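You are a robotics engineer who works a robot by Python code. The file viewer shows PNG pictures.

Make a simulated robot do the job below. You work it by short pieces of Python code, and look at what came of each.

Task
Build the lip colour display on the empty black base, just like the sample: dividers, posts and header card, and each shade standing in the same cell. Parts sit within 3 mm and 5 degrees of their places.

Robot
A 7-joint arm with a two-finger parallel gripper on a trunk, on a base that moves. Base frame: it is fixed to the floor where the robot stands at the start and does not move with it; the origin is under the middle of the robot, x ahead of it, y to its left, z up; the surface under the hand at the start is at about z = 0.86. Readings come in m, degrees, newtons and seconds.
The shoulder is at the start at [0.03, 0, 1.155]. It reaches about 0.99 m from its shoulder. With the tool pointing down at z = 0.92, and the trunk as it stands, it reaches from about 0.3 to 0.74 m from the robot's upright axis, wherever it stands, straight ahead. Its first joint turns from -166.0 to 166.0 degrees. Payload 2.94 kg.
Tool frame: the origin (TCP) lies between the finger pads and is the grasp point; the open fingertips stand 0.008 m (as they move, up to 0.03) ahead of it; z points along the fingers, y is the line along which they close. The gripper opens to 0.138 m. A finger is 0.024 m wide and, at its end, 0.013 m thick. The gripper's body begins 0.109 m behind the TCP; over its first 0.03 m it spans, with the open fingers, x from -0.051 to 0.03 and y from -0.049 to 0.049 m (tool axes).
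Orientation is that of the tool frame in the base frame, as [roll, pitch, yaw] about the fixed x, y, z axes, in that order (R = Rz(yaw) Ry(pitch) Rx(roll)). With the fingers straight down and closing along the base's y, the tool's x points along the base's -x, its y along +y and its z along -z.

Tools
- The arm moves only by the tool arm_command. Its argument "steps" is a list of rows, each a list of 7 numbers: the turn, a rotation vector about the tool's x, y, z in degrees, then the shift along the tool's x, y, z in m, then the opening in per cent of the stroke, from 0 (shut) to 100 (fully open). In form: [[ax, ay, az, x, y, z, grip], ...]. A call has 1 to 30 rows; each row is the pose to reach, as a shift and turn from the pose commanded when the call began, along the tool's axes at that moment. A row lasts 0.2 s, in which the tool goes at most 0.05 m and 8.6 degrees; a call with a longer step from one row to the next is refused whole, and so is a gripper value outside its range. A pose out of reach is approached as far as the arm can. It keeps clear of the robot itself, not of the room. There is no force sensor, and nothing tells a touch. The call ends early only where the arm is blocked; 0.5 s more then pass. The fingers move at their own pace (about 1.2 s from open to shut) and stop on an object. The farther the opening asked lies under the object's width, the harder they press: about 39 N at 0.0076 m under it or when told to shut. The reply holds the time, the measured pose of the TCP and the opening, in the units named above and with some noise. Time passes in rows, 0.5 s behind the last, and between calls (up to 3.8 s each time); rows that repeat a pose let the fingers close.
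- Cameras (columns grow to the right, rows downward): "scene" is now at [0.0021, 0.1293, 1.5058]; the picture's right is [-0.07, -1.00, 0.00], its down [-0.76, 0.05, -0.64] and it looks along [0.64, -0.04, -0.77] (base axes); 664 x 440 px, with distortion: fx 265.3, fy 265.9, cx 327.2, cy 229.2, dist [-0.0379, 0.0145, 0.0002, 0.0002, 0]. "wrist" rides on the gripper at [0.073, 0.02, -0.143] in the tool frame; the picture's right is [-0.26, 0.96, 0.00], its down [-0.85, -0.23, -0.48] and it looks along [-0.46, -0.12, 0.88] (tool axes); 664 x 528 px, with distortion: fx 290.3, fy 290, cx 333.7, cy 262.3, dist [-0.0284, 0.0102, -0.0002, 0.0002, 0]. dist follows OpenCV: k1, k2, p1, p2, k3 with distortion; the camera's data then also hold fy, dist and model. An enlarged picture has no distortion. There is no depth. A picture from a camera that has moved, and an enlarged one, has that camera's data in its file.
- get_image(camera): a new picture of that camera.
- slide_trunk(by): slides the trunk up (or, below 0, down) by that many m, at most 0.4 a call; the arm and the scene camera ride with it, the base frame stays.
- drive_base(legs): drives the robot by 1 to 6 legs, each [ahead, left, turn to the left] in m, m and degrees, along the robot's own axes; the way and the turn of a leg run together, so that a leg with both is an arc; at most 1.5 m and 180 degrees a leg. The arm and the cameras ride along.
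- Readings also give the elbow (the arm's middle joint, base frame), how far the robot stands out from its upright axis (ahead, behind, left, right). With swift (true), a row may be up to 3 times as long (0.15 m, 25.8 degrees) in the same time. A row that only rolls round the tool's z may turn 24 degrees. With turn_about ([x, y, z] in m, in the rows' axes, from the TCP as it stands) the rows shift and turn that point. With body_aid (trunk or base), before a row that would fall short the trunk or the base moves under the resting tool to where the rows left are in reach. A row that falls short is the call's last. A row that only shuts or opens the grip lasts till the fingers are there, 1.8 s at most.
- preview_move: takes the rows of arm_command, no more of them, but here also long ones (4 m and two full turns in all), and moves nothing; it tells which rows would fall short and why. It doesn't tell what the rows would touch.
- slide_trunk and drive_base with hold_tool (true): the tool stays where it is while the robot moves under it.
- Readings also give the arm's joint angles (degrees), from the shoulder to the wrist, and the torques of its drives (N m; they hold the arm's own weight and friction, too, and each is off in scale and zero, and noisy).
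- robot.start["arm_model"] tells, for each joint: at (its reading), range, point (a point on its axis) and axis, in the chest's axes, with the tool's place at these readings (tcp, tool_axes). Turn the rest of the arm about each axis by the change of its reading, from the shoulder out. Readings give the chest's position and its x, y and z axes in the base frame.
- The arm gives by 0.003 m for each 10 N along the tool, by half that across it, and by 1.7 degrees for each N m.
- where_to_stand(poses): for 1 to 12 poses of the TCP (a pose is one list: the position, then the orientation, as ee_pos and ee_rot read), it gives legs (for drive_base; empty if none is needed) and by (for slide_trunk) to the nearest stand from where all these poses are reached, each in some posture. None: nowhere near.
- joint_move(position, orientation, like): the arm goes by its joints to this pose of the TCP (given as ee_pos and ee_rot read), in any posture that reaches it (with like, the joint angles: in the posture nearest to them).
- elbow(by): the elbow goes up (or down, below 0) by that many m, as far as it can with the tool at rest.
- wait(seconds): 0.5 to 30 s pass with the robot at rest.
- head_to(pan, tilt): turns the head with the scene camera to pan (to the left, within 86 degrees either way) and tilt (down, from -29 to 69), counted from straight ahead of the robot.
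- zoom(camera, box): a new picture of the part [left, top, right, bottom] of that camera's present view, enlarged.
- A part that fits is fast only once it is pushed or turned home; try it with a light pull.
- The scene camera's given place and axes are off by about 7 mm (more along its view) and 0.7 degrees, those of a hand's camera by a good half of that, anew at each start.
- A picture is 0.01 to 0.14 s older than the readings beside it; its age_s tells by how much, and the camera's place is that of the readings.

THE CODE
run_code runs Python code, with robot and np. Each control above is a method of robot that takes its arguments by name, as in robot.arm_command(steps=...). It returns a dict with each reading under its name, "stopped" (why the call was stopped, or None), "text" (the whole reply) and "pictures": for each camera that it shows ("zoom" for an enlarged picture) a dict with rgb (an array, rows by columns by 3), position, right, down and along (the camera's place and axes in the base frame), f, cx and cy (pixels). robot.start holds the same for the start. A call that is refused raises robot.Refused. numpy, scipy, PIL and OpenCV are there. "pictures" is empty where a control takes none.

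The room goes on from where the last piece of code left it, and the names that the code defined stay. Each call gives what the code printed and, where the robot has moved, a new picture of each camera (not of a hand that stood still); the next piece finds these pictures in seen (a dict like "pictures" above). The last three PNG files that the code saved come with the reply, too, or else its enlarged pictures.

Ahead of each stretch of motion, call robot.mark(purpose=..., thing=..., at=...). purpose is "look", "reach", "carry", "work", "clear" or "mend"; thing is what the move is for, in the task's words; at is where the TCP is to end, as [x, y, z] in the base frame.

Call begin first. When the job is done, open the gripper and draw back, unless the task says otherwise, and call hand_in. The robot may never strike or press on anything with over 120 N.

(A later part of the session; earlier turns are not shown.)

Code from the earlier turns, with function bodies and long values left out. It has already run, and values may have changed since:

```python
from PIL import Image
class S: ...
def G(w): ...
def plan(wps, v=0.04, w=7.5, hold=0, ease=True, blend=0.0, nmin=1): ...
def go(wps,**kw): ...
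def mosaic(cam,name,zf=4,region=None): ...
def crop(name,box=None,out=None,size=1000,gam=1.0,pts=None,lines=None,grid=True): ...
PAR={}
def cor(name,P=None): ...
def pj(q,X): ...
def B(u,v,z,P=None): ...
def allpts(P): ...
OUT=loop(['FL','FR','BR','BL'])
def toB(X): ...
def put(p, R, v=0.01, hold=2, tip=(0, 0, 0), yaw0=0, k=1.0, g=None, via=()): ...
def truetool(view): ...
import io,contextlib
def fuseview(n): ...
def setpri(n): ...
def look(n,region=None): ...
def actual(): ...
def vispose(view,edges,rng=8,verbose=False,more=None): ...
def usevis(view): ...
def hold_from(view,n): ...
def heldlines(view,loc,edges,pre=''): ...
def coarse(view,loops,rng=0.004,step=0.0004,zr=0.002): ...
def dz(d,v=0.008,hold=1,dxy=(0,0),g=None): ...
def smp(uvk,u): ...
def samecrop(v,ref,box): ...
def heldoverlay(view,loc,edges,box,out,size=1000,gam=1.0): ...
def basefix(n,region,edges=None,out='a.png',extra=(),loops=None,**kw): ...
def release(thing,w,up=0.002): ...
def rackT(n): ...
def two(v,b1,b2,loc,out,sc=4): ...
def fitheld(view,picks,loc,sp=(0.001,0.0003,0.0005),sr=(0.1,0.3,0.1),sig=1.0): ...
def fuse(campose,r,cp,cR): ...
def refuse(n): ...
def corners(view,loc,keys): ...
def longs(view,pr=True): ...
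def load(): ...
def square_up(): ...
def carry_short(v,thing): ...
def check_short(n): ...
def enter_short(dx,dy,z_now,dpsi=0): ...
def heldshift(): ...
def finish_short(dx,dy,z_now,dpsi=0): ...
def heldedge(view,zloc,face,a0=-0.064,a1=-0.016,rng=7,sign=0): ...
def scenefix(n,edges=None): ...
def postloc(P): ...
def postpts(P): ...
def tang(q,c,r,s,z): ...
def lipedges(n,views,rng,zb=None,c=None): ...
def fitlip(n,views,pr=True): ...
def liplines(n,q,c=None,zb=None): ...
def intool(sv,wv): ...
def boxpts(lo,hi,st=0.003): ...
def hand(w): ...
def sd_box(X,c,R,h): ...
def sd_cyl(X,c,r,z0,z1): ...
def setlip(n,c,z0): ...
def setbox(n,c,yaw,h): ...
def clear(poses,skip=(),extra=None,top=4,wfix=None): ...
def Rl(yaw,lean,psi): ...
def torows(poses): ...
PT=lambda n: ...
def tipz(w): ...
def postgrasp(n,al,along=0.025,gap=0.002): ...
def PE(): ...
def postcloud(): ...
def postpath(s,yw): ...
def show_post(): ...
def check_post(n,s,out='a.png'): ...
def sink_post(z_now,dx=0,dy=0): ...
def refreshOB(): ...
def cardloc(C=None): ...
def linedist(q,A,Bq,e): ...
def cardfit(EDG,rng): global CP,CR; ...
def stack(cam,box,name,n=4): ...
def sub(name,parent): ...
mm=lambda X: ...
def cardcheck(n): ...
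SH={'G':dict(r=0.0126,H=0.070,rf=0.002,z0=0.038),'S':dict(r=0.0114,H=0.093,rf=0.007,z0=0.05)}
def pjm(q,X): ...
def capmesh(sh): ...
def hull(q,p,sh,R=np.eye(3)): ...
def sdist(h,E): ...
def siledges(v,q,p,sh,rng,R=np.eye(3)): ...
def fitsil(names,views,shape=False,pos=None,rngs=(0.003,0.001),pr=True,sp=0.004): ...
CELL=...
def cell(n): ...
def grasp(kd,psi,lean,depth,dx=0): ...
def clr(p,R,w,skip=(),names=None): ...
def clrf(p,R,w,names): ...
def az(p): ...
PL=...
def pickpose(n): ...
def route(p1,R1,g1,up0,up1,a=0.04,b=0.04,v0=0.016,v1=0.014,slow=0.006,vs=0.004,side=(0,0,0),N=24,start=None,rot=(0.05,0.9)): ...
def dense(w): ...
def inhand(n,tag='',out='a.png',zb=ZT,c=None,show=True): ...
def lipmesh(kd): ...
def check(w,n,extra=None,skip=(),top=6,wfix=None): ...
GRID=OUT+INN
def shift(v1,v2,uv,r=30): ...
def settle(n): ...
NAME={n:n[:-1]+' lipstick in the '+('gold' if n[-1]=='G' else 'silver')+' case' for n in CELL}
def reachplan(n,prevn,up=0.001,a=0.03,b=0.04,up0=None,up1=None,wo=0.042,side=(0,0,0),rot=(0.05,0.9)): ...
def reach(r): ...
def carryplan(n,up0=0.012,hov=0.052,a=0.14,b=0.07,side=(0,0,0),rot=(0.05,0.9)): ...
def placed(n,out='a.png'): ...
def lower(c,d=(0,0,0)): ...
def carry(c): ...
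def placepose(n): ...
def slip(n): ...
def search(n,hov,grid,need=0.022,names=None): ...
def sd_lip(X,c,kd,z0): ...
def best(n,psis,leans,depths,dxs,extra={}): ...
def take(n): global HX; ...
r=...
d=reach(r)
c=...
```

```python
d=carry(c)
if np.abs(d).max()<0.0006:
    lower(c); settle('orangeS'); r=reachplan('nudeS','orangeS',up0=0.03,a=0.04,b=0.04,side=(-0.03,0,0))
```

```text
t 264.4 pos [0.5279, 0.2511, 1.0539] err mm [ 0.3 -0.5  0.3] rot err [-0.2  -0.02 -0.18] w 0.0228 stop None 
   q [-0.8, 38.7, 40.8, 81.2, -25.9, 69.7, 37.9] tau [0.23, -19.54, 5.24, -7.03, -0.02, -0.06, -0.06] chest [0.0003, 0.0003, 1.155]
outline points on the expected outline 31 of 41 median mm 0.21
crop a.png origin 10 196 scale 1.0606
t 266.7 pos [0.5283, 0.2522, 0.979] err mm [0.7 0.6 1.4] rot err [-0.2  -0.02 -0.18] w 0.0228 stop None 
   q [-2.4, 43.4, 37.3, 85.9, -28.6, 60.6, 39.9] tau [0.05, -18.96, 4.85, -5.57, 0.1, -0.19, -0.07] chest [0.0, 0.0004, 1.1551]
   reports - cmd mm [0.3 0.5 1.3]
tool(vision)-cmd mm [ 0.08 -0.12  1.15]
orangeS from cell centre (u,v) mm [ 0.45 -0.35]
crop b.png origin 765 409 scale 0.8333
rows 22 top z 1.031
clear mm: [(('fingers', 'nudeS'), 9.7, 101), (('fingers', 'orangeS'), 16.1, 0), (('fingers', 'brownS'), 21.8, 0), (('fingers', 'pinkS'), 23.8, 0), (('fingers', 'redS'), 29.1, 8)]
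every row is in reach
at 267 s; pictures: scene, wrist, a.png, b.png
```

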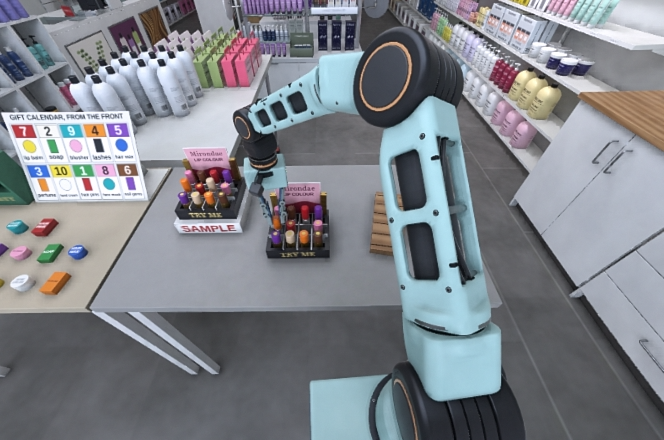

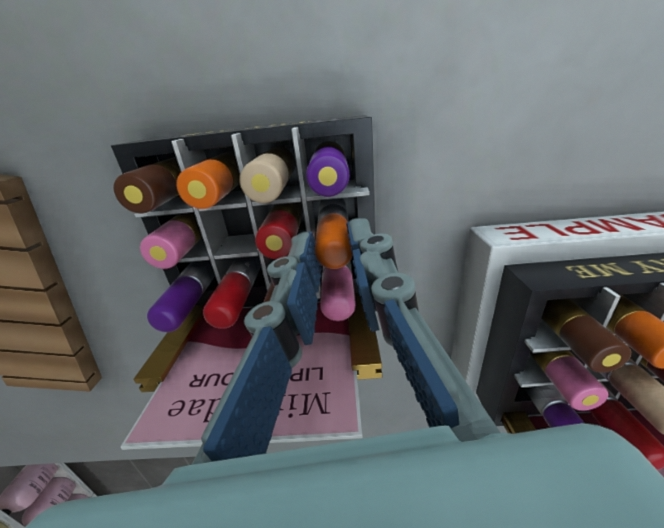

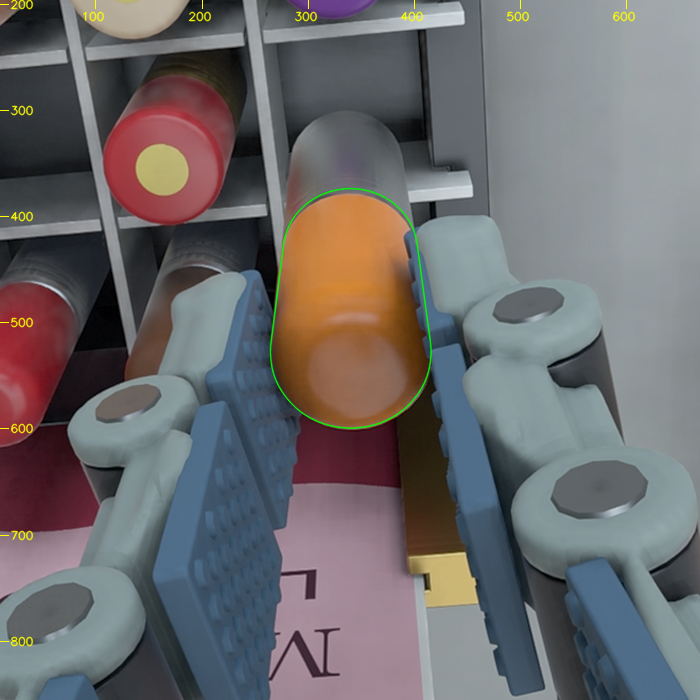

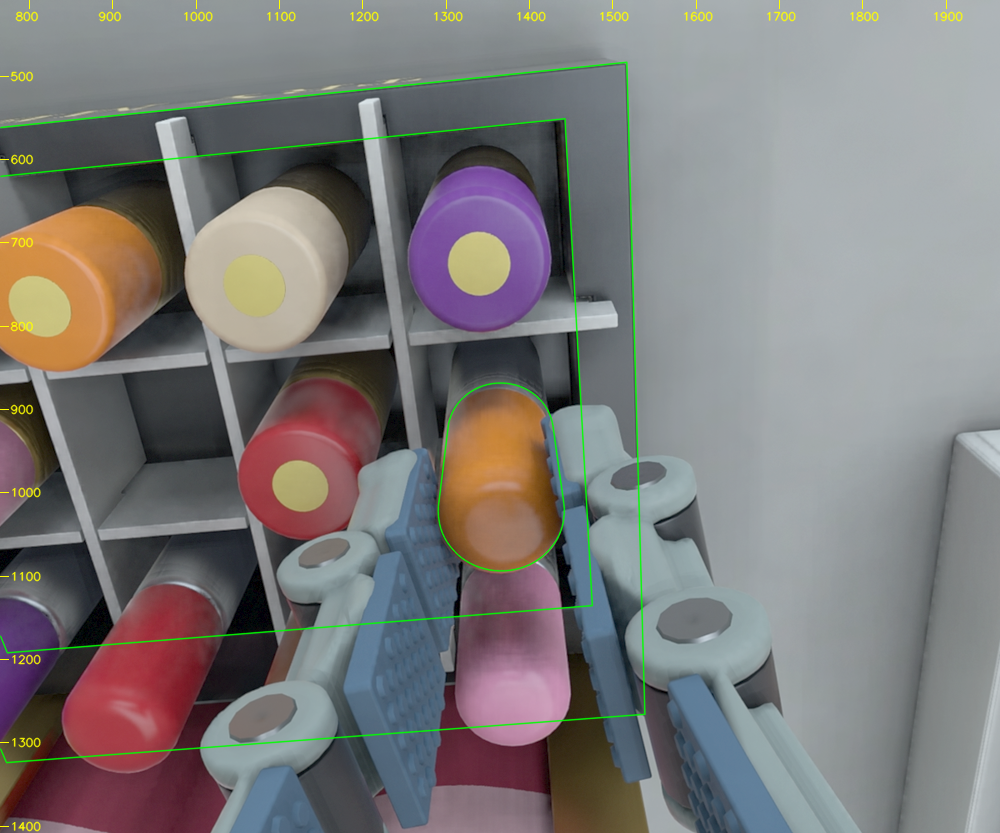

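```python
d=reach(r); print(d)
if np.abs(d).max()<0.0016:
    take('nudeS'); c=carryplan('nudeS',up0=0.02,a=0.11,b=0.07,hov=0.085,side=(-0.025,0,0))
    print(clr(c['p2'],c['R2'],0.0287),clr(c['p2']+[0,0,0.01],c['R2'],0.0287))
```

```text
t 267.5 pos [0.5281, 0.2522, 0.9788] err mm [0.5 0.6 0.2] rot err [-0.2  -0.02 -0.18] w 0.0285 stop None 
   q [-2.4, 43.3, 37.3, 86.0, -28.6, 60.5, 39.9] tau [0.21, -20.47, 5.16, -6.36, 0.09, -0.12, -0.06] chest [0.0002, 0.0005, 1.1551]
t 272.5 pos [0.6913, -0.2964, 0.9655] err mm [0.6 0.4 0.9] rot err [-0.02  0.22 -0.02] w 0.0407 stop None 
   q [35.5, 61.2, 27.1, 49.8, -26.1, 61.7, 6.4] tau [0.34, -26.37, 3.79, -6.94, -0.02, -0.6, -0.04] chest [0.0002, 0.0005, 1.1547]
nudeS [ 0.6944 -0.2979  0.86  ] moved [-0.5  0.3] [('w100', 30, 0.08)]
open w100 tool-cmd [0.2 0.2 0.3] lipstick from TCP (ahead, left, up) mm [   3.68   -0.1  -104.96]
crop a.png origin 80 268 scale 1.3462
planned [   4.41   -0.   -104.63]
[-0.0007 -0.0001]
t 273.3 pos [0.6913, -0.2964, 0.9656] err mm [0.6 0.4 1. ] rot err [-0.02  0.22 -0.02] w 0.0229 stop None 
   q [35.5, 61.1, 27.1, 49.8, -26.1, 61.7, 6.4] tau [0.3, -25.78, 3.86, -7.18, -0.02, -0.52, -0.07] chest [0.0002, 0.0005, 1.1547]
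nudeS [ 0.6944 -0.2979  0.86  ] moved [-0.5  0.4] [('w101', 24, 0.09)]
held w101 tool-cmd [0.2 0.2 0.4] lipstick from TCP (ahead, left, up) mm [   3.67   -0.02 -105.  ]
rows 20 top z 1.098
clear mm: [(('held', 'redS'), 17.0, 92), (('held', 'pinkG'), 18.4, 95), (('held', 'orangeG'), 19.3, 95), (('held', 'purpleS'), 19.7, 87), (('held', 'redG'), 20.1, 95)]
every row is in reach
(np.float64(0.003191421451076656), ('fingers', 'pinkG')) (np.float64(0.012730487803528171), ('fingers', 'pinkG'))
at 273 s; pictures: scene, wrist, a.png
```

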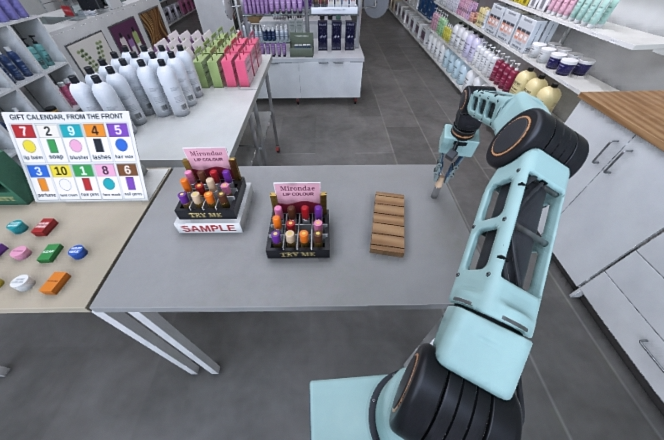

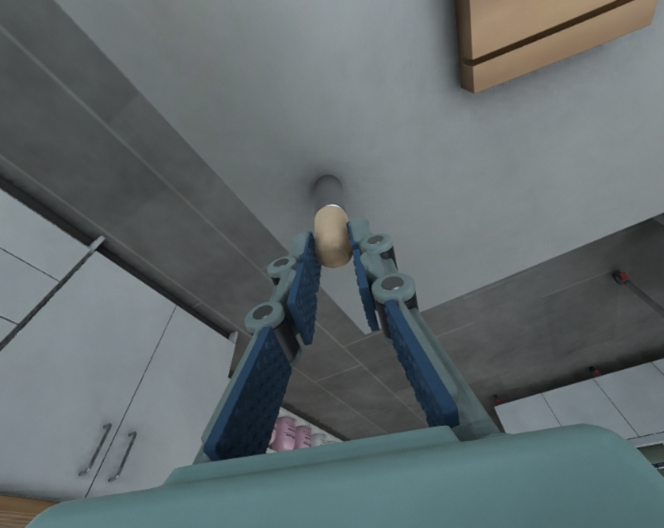

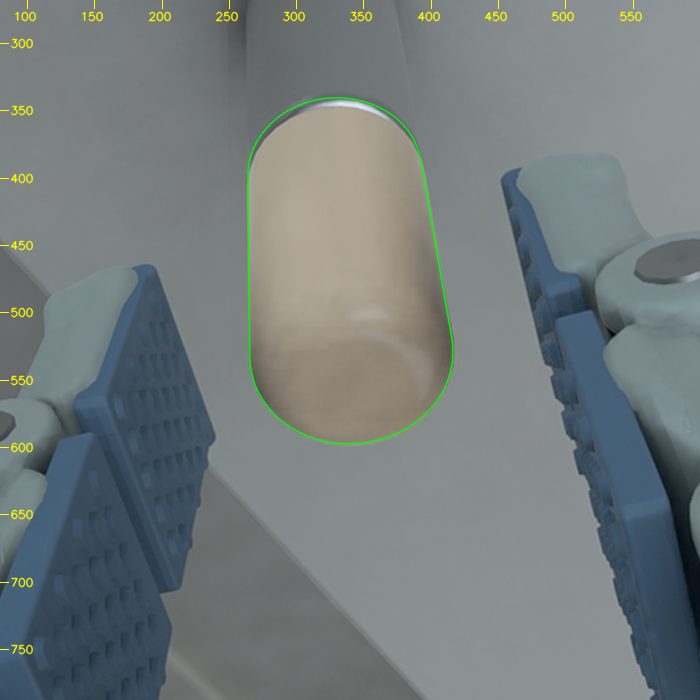

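```python
d=carry(c)
if np.abs(d).max()<0.0006:
    lower(c); settle('nudeS')
```

```text
t 278.2 pos [0.5181, 0.1721, 1.0591] err mm [-0.8  0.2  0.7] rot err [ 0.2   0.09 -0.24] w 0.0229 stop None 
   q [10.1, 23.8, 40.2, 102.9, -27.3, 50.8, 45.9] tau [0.6, -15.63, 3.61, -6.95, -0.22, -0.49, -0.04] chest [0.0006, -0.0006, 1.1552]
outline points on the expected outline 22 of 31 median mm 0.07
crop a.png origin 10 198 scale 1.0606
t 280.5 pos [0.5192, 0.1723, 0.9796] err mm [0.3 0.4 2.2] rot err [ 0.2   0.09 -0.24] w 0.0229 stop None 
   q [6.2, 30.7, 35.6, 107.4, -35.5, 41.2, 53.4] tau [0.54, -16.19, 3.95, -6.11, -0.09, -0.41, -0.1] chest [0.0005, -0.0006, 1.1552]
   reports - cmd mm [0.9 1.1 2.3]
tool(vision)-cmd mm [0.9  0.3  1.27]
nudeS from cell centre (u,v) mm [1.46 0.07]
crop b.png origin 746 361 scale 0.8333
at 281 s; pictures: scene, wrist, a.png, b.png
```

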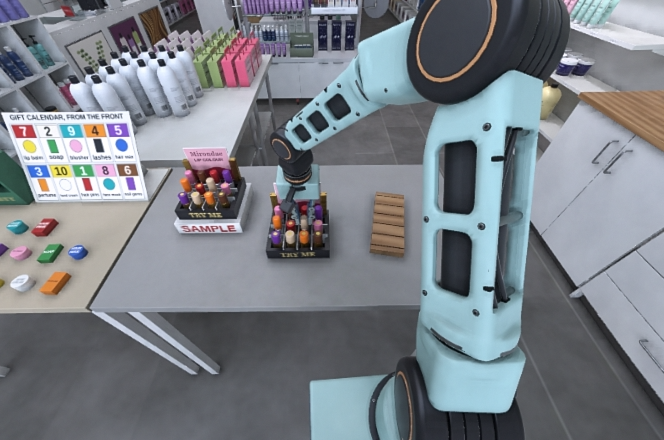

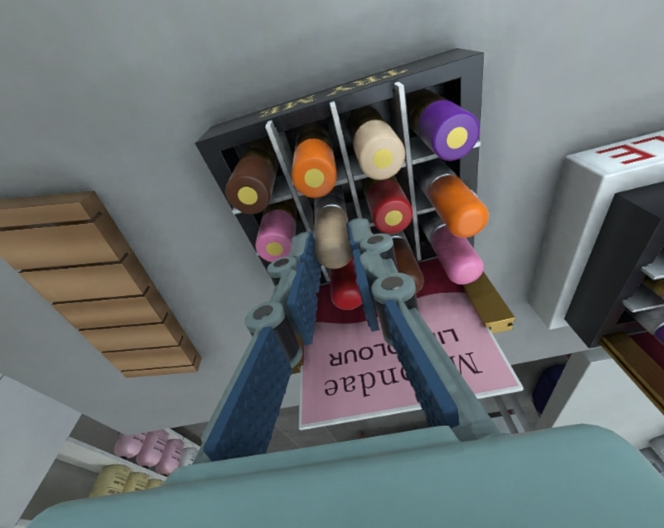

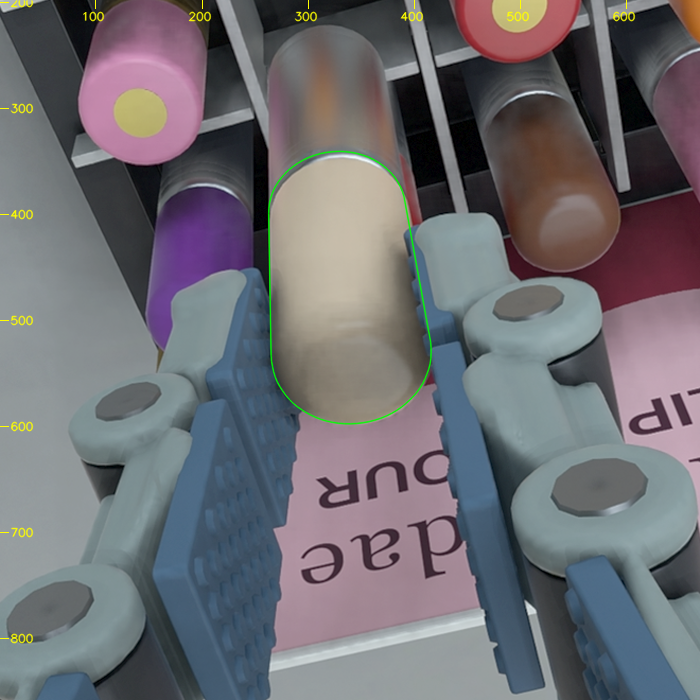

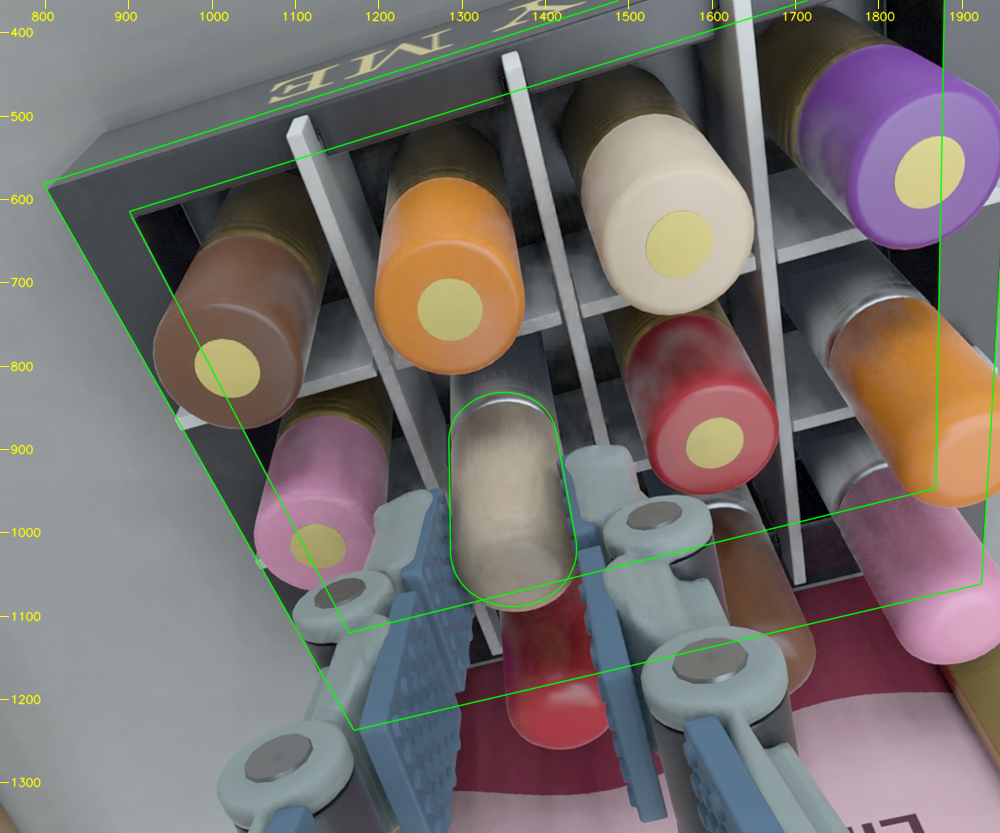

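```python
st=(S.p+[0,0,0.001],S.R,G(0.0287)); pe=np.array([0.475,0.035,1.09])
w=route(pe,Rl(15,8,0),G(0.08),0.03,0.002,a=0.05,b=-0.005,slow=0,v1=0.02,start=st,rot=(0.2,1.0))
clear(dense([st]+w)[6:],top=4); print(robot.preview_move(steps=torows(plan([st]+w))[:30])['text'])
robot.mark(purpose='clear',thing=NAME['nudeS'],at=pe.tolist())
go([st],nmin=2,ease=False); go(w,hold=1)
look('wF'); mosaic('scene','sF',zf=6,region=(160,135,355,280)); crop('sF',out='a.png',size=1500); crop('wF',out='b.png',size=1300,gam=.7);
```

```text
clear mm: [(('fingers', 'nudeS'), 20.4, 0), (('fingers', 'purpleS'), 30.0, 0), (('fingers', 'redS'), 30.5, 0), (('fingers', 'brownS'), 31.3, 0)]
every row is in reach
t 281.3 pos [0.5191, 0.1723, 0.9795] err mm [0.2 0.4 1.1] rot err [ 0.2   0.09 -0.24] w 0.0288 stop None 
   q [6.2, 30.7, 35.6, 107.4, -35.5, 41.2, 53.4] tau [0.23, -16.59, 3.83, -6.07, -0.17, -0.43, -0.07] chest [0.0006, -0.0006, 1.1552]
t 284.0 pos [0.4747, 0.0355, 1.0894] err mm [-0.3  0.5 -0.6] rot err [0.04 0.22 0.01] w 0.0799 stop None 
   q [40.6, 13.0, 50.0, 111.2, -11.2, 52.9, -1.0] tau [0.32, -10.54, 2.67, -7.1, 0.04, -0.38, -0.08] chest [0.0006, -0.0006, 1.1553]
crop a.png origin 0 0 scale 1.2658
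crop b.png origin 0 0 scale 0.4795
at 284 s; pictures: scene, wrist, a.png, b.png
```

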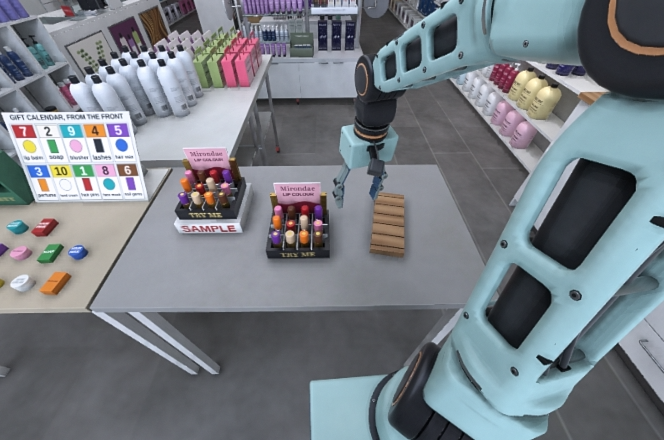

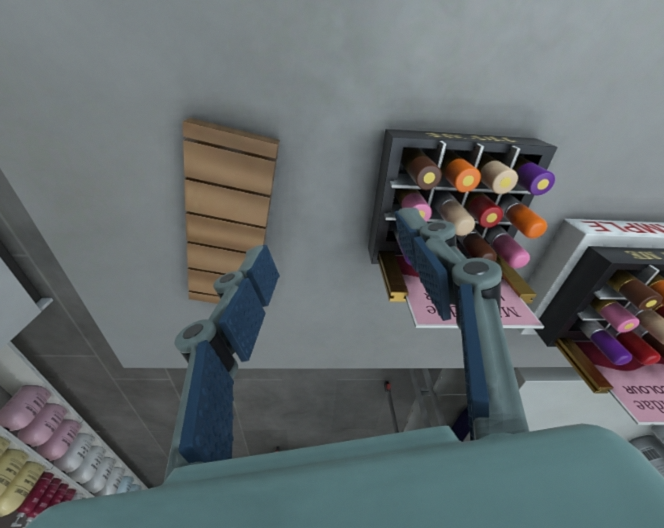

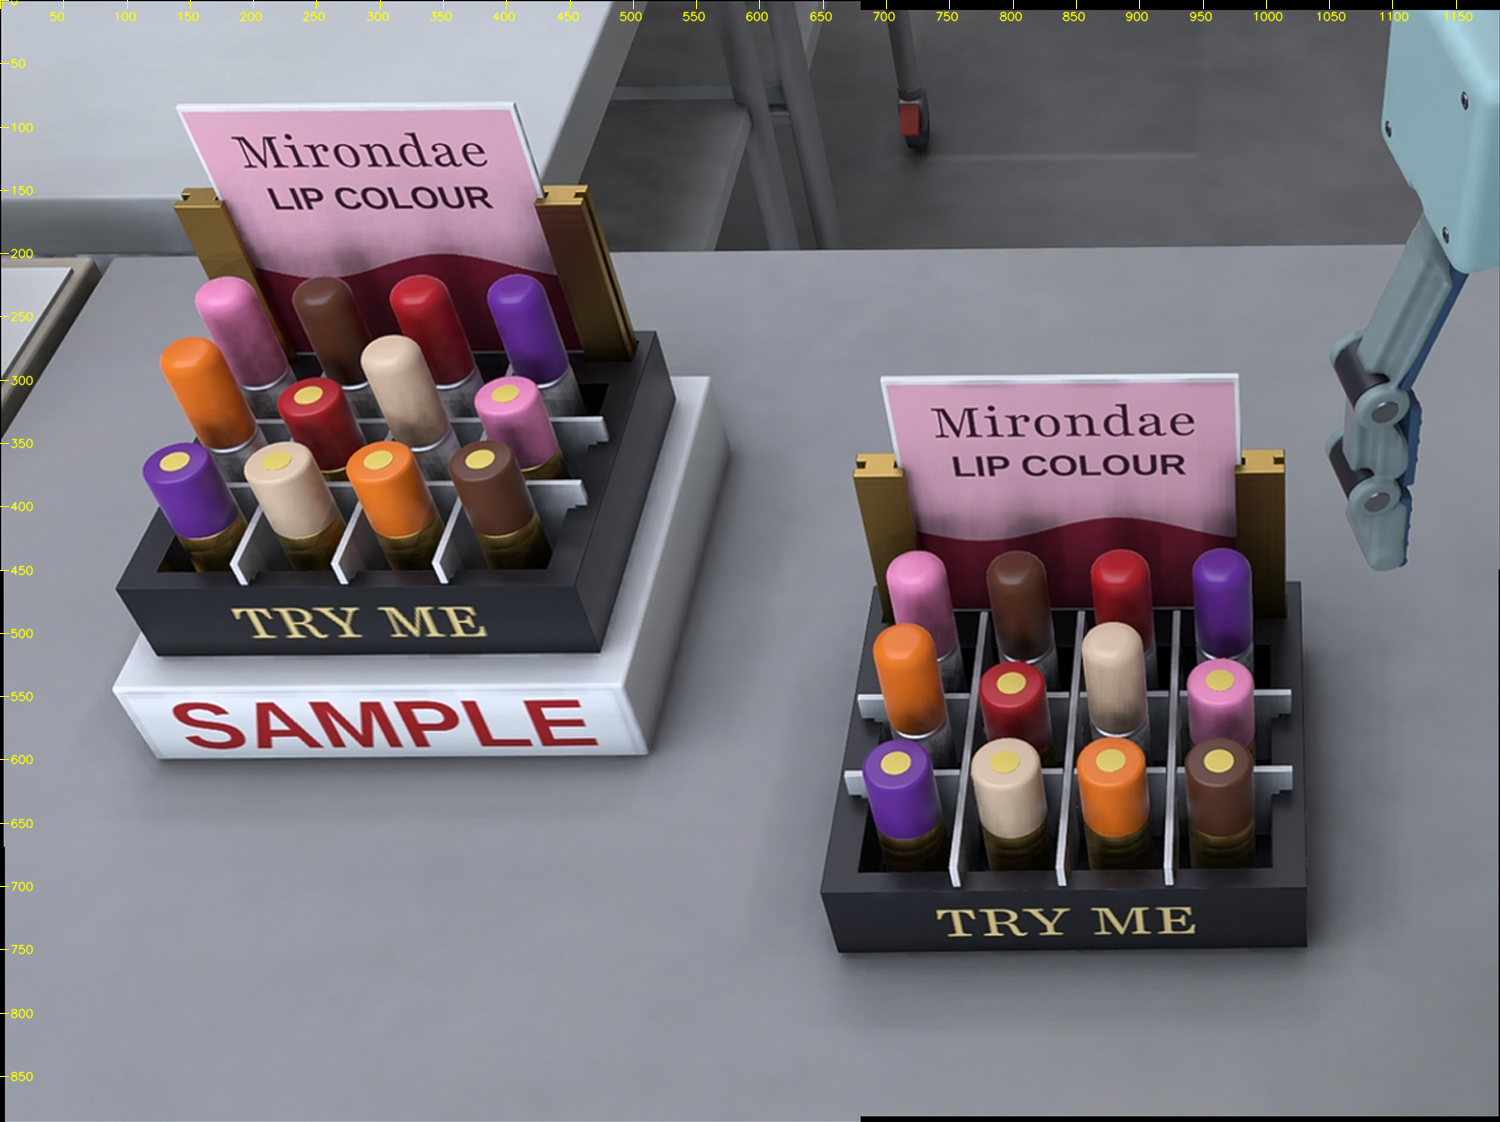

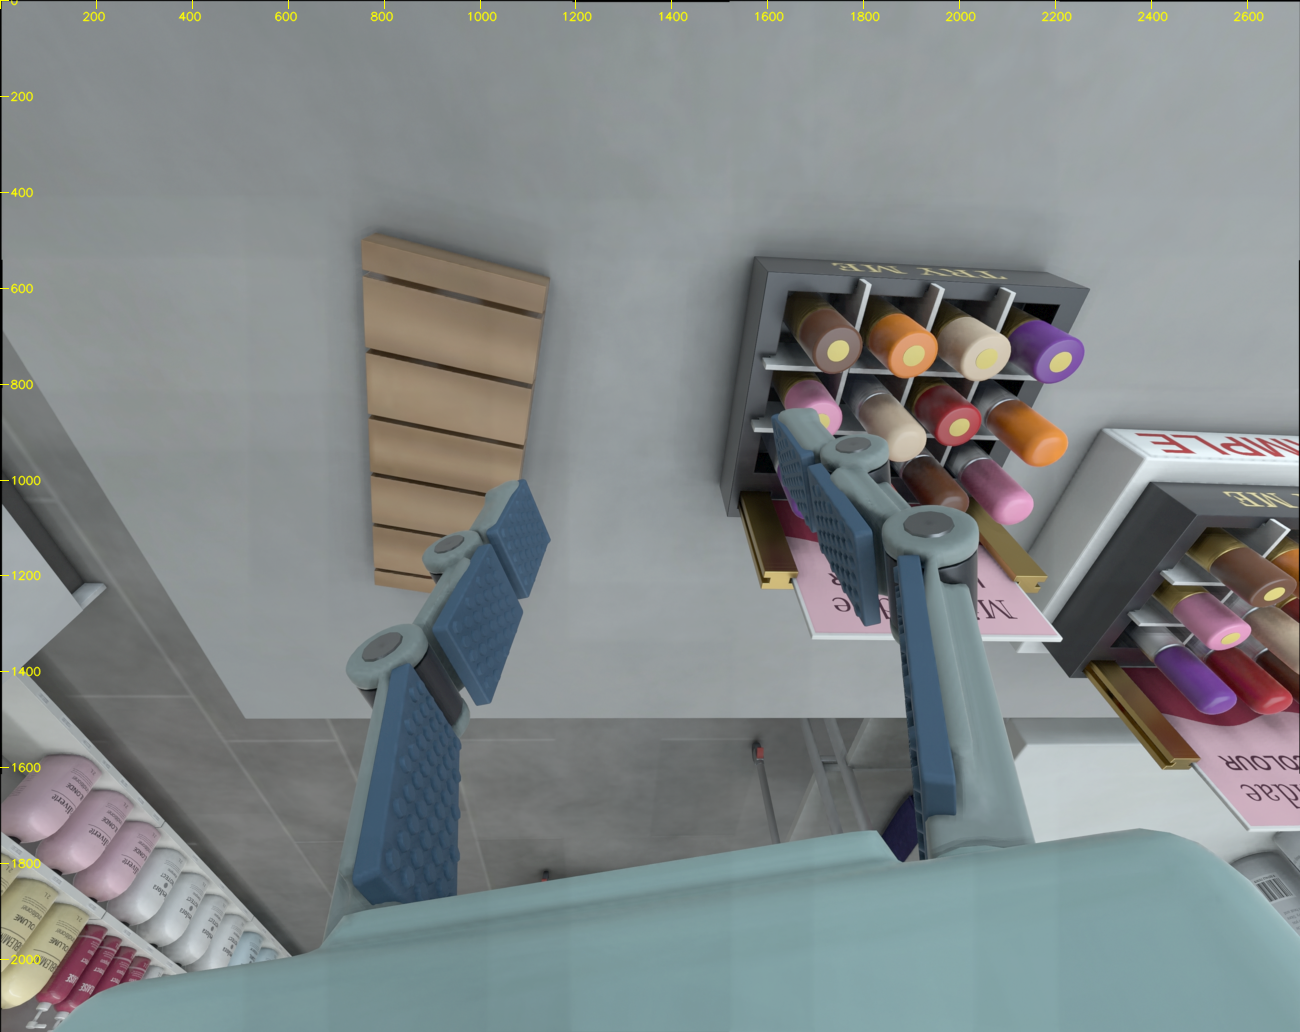

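```python
with contextlib.redirect_stdout(io.StringIO()): vispose('wF',GRID,rng=6)
for n in CELL:
    pos,_=fitsil([n],['wF','sF'],pos={n:cell(n)},rngs=(0.002,0.001,0.0008),pr=False); print(n,(toB(pos[n])[:2]*1000-CELL[n]).round(1),end='; ')
print()
bz=PAR['bz']; E=[]
def rect(u,v,hu,hv,z):
    P_=[B(u+a*hu,v+b*hv,z) for a,b in ((1,1),(1,-1),(-1,-1),(-1,1),(1,1))]; return list(zip(P_,P_[1:]))
E+=rect(0.0805,0,0.0015,0.068,bz+0.1247)
for s in (1,-1): E+=rect(0.0805,s*0.075,0.007,0.01,bz+0.082)
D=allpts(PAR); E+=[(D[a],D[b]) for a,b in OUT]
for vw,o,bx in (('sF','a.png',(620,270,1060,770)),('wF','b.png',(1460,500,2320,1380))):
    q=cor(vw); L=[(pj(q,a),pj(q,b)) for a,b in E]
    for n in CELL:
        U,h=hull(q,cell(n),SH[n[-1]]); vs=h.vertices; L+=[(U[a],U[b]) for a,b in zip(vs,np.roll(vs,1))]
    crop(vw,bx,out=o,size=1200,gam=.75,lines=L)
a=np.asarray(robot.start['pictures']['scene']['rgb']); b=np.asarray(seen['scene']['rgb']); Image.fromarray(np.hstack([a,b])).save('c.png')
```

```text
pinkS [ 0.5 -1.1]; brownS [-0.2  0.2]; redS [ 0.3 -0.7]; purpleS [ 0.3 -0.3]; orangeS [ 0.6 -0.8]; redG [-0.3  0.9]; nudeS [0.2 0.7]; pinkG [-0.2  0.8]; purpleG [-0.1  0.3]; nudeG [ 0.4 -0.1]; orangeG [0.3 0.8]; brownG [-0.9  0.8]; 
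crop a.png origin 620 270 scale 2.4
crop b.png origin 1460 500 scale 1.3636
at 284 s; pictures: a.png, b.png, c.png
```

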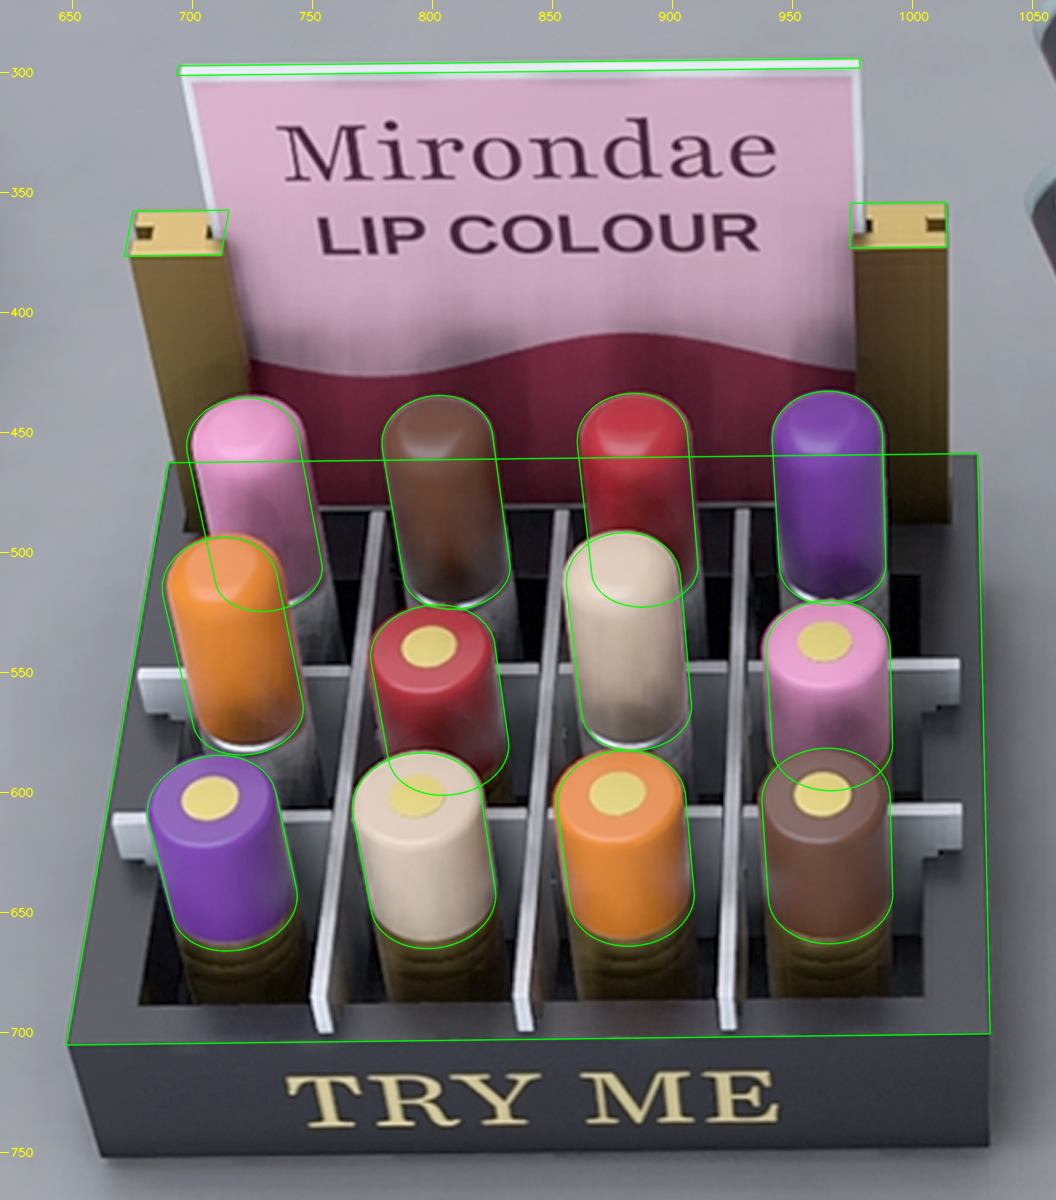

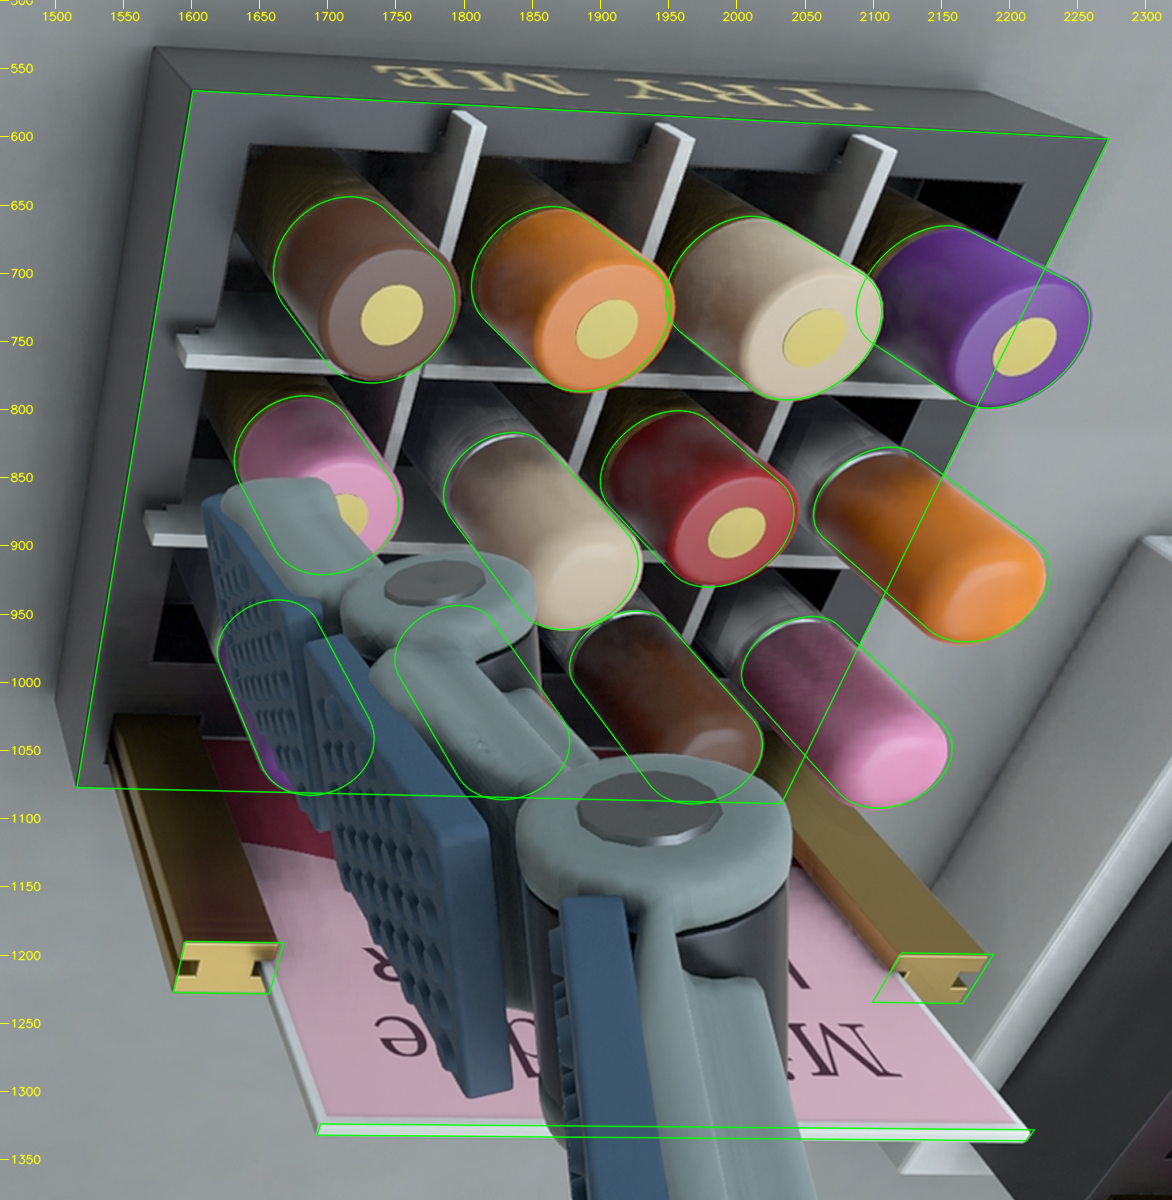

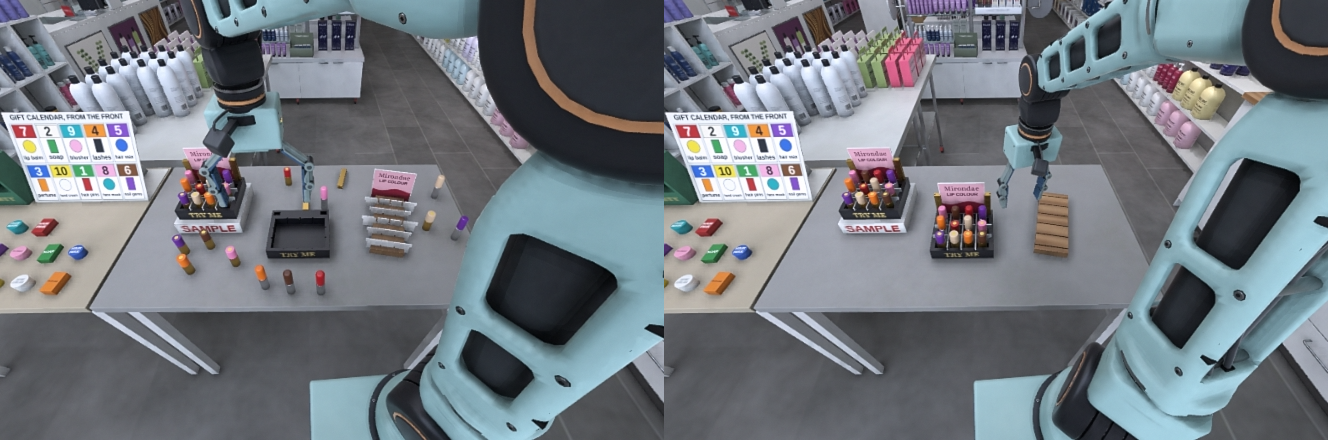

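Request:
hand_in()

```text
Handed in.
```

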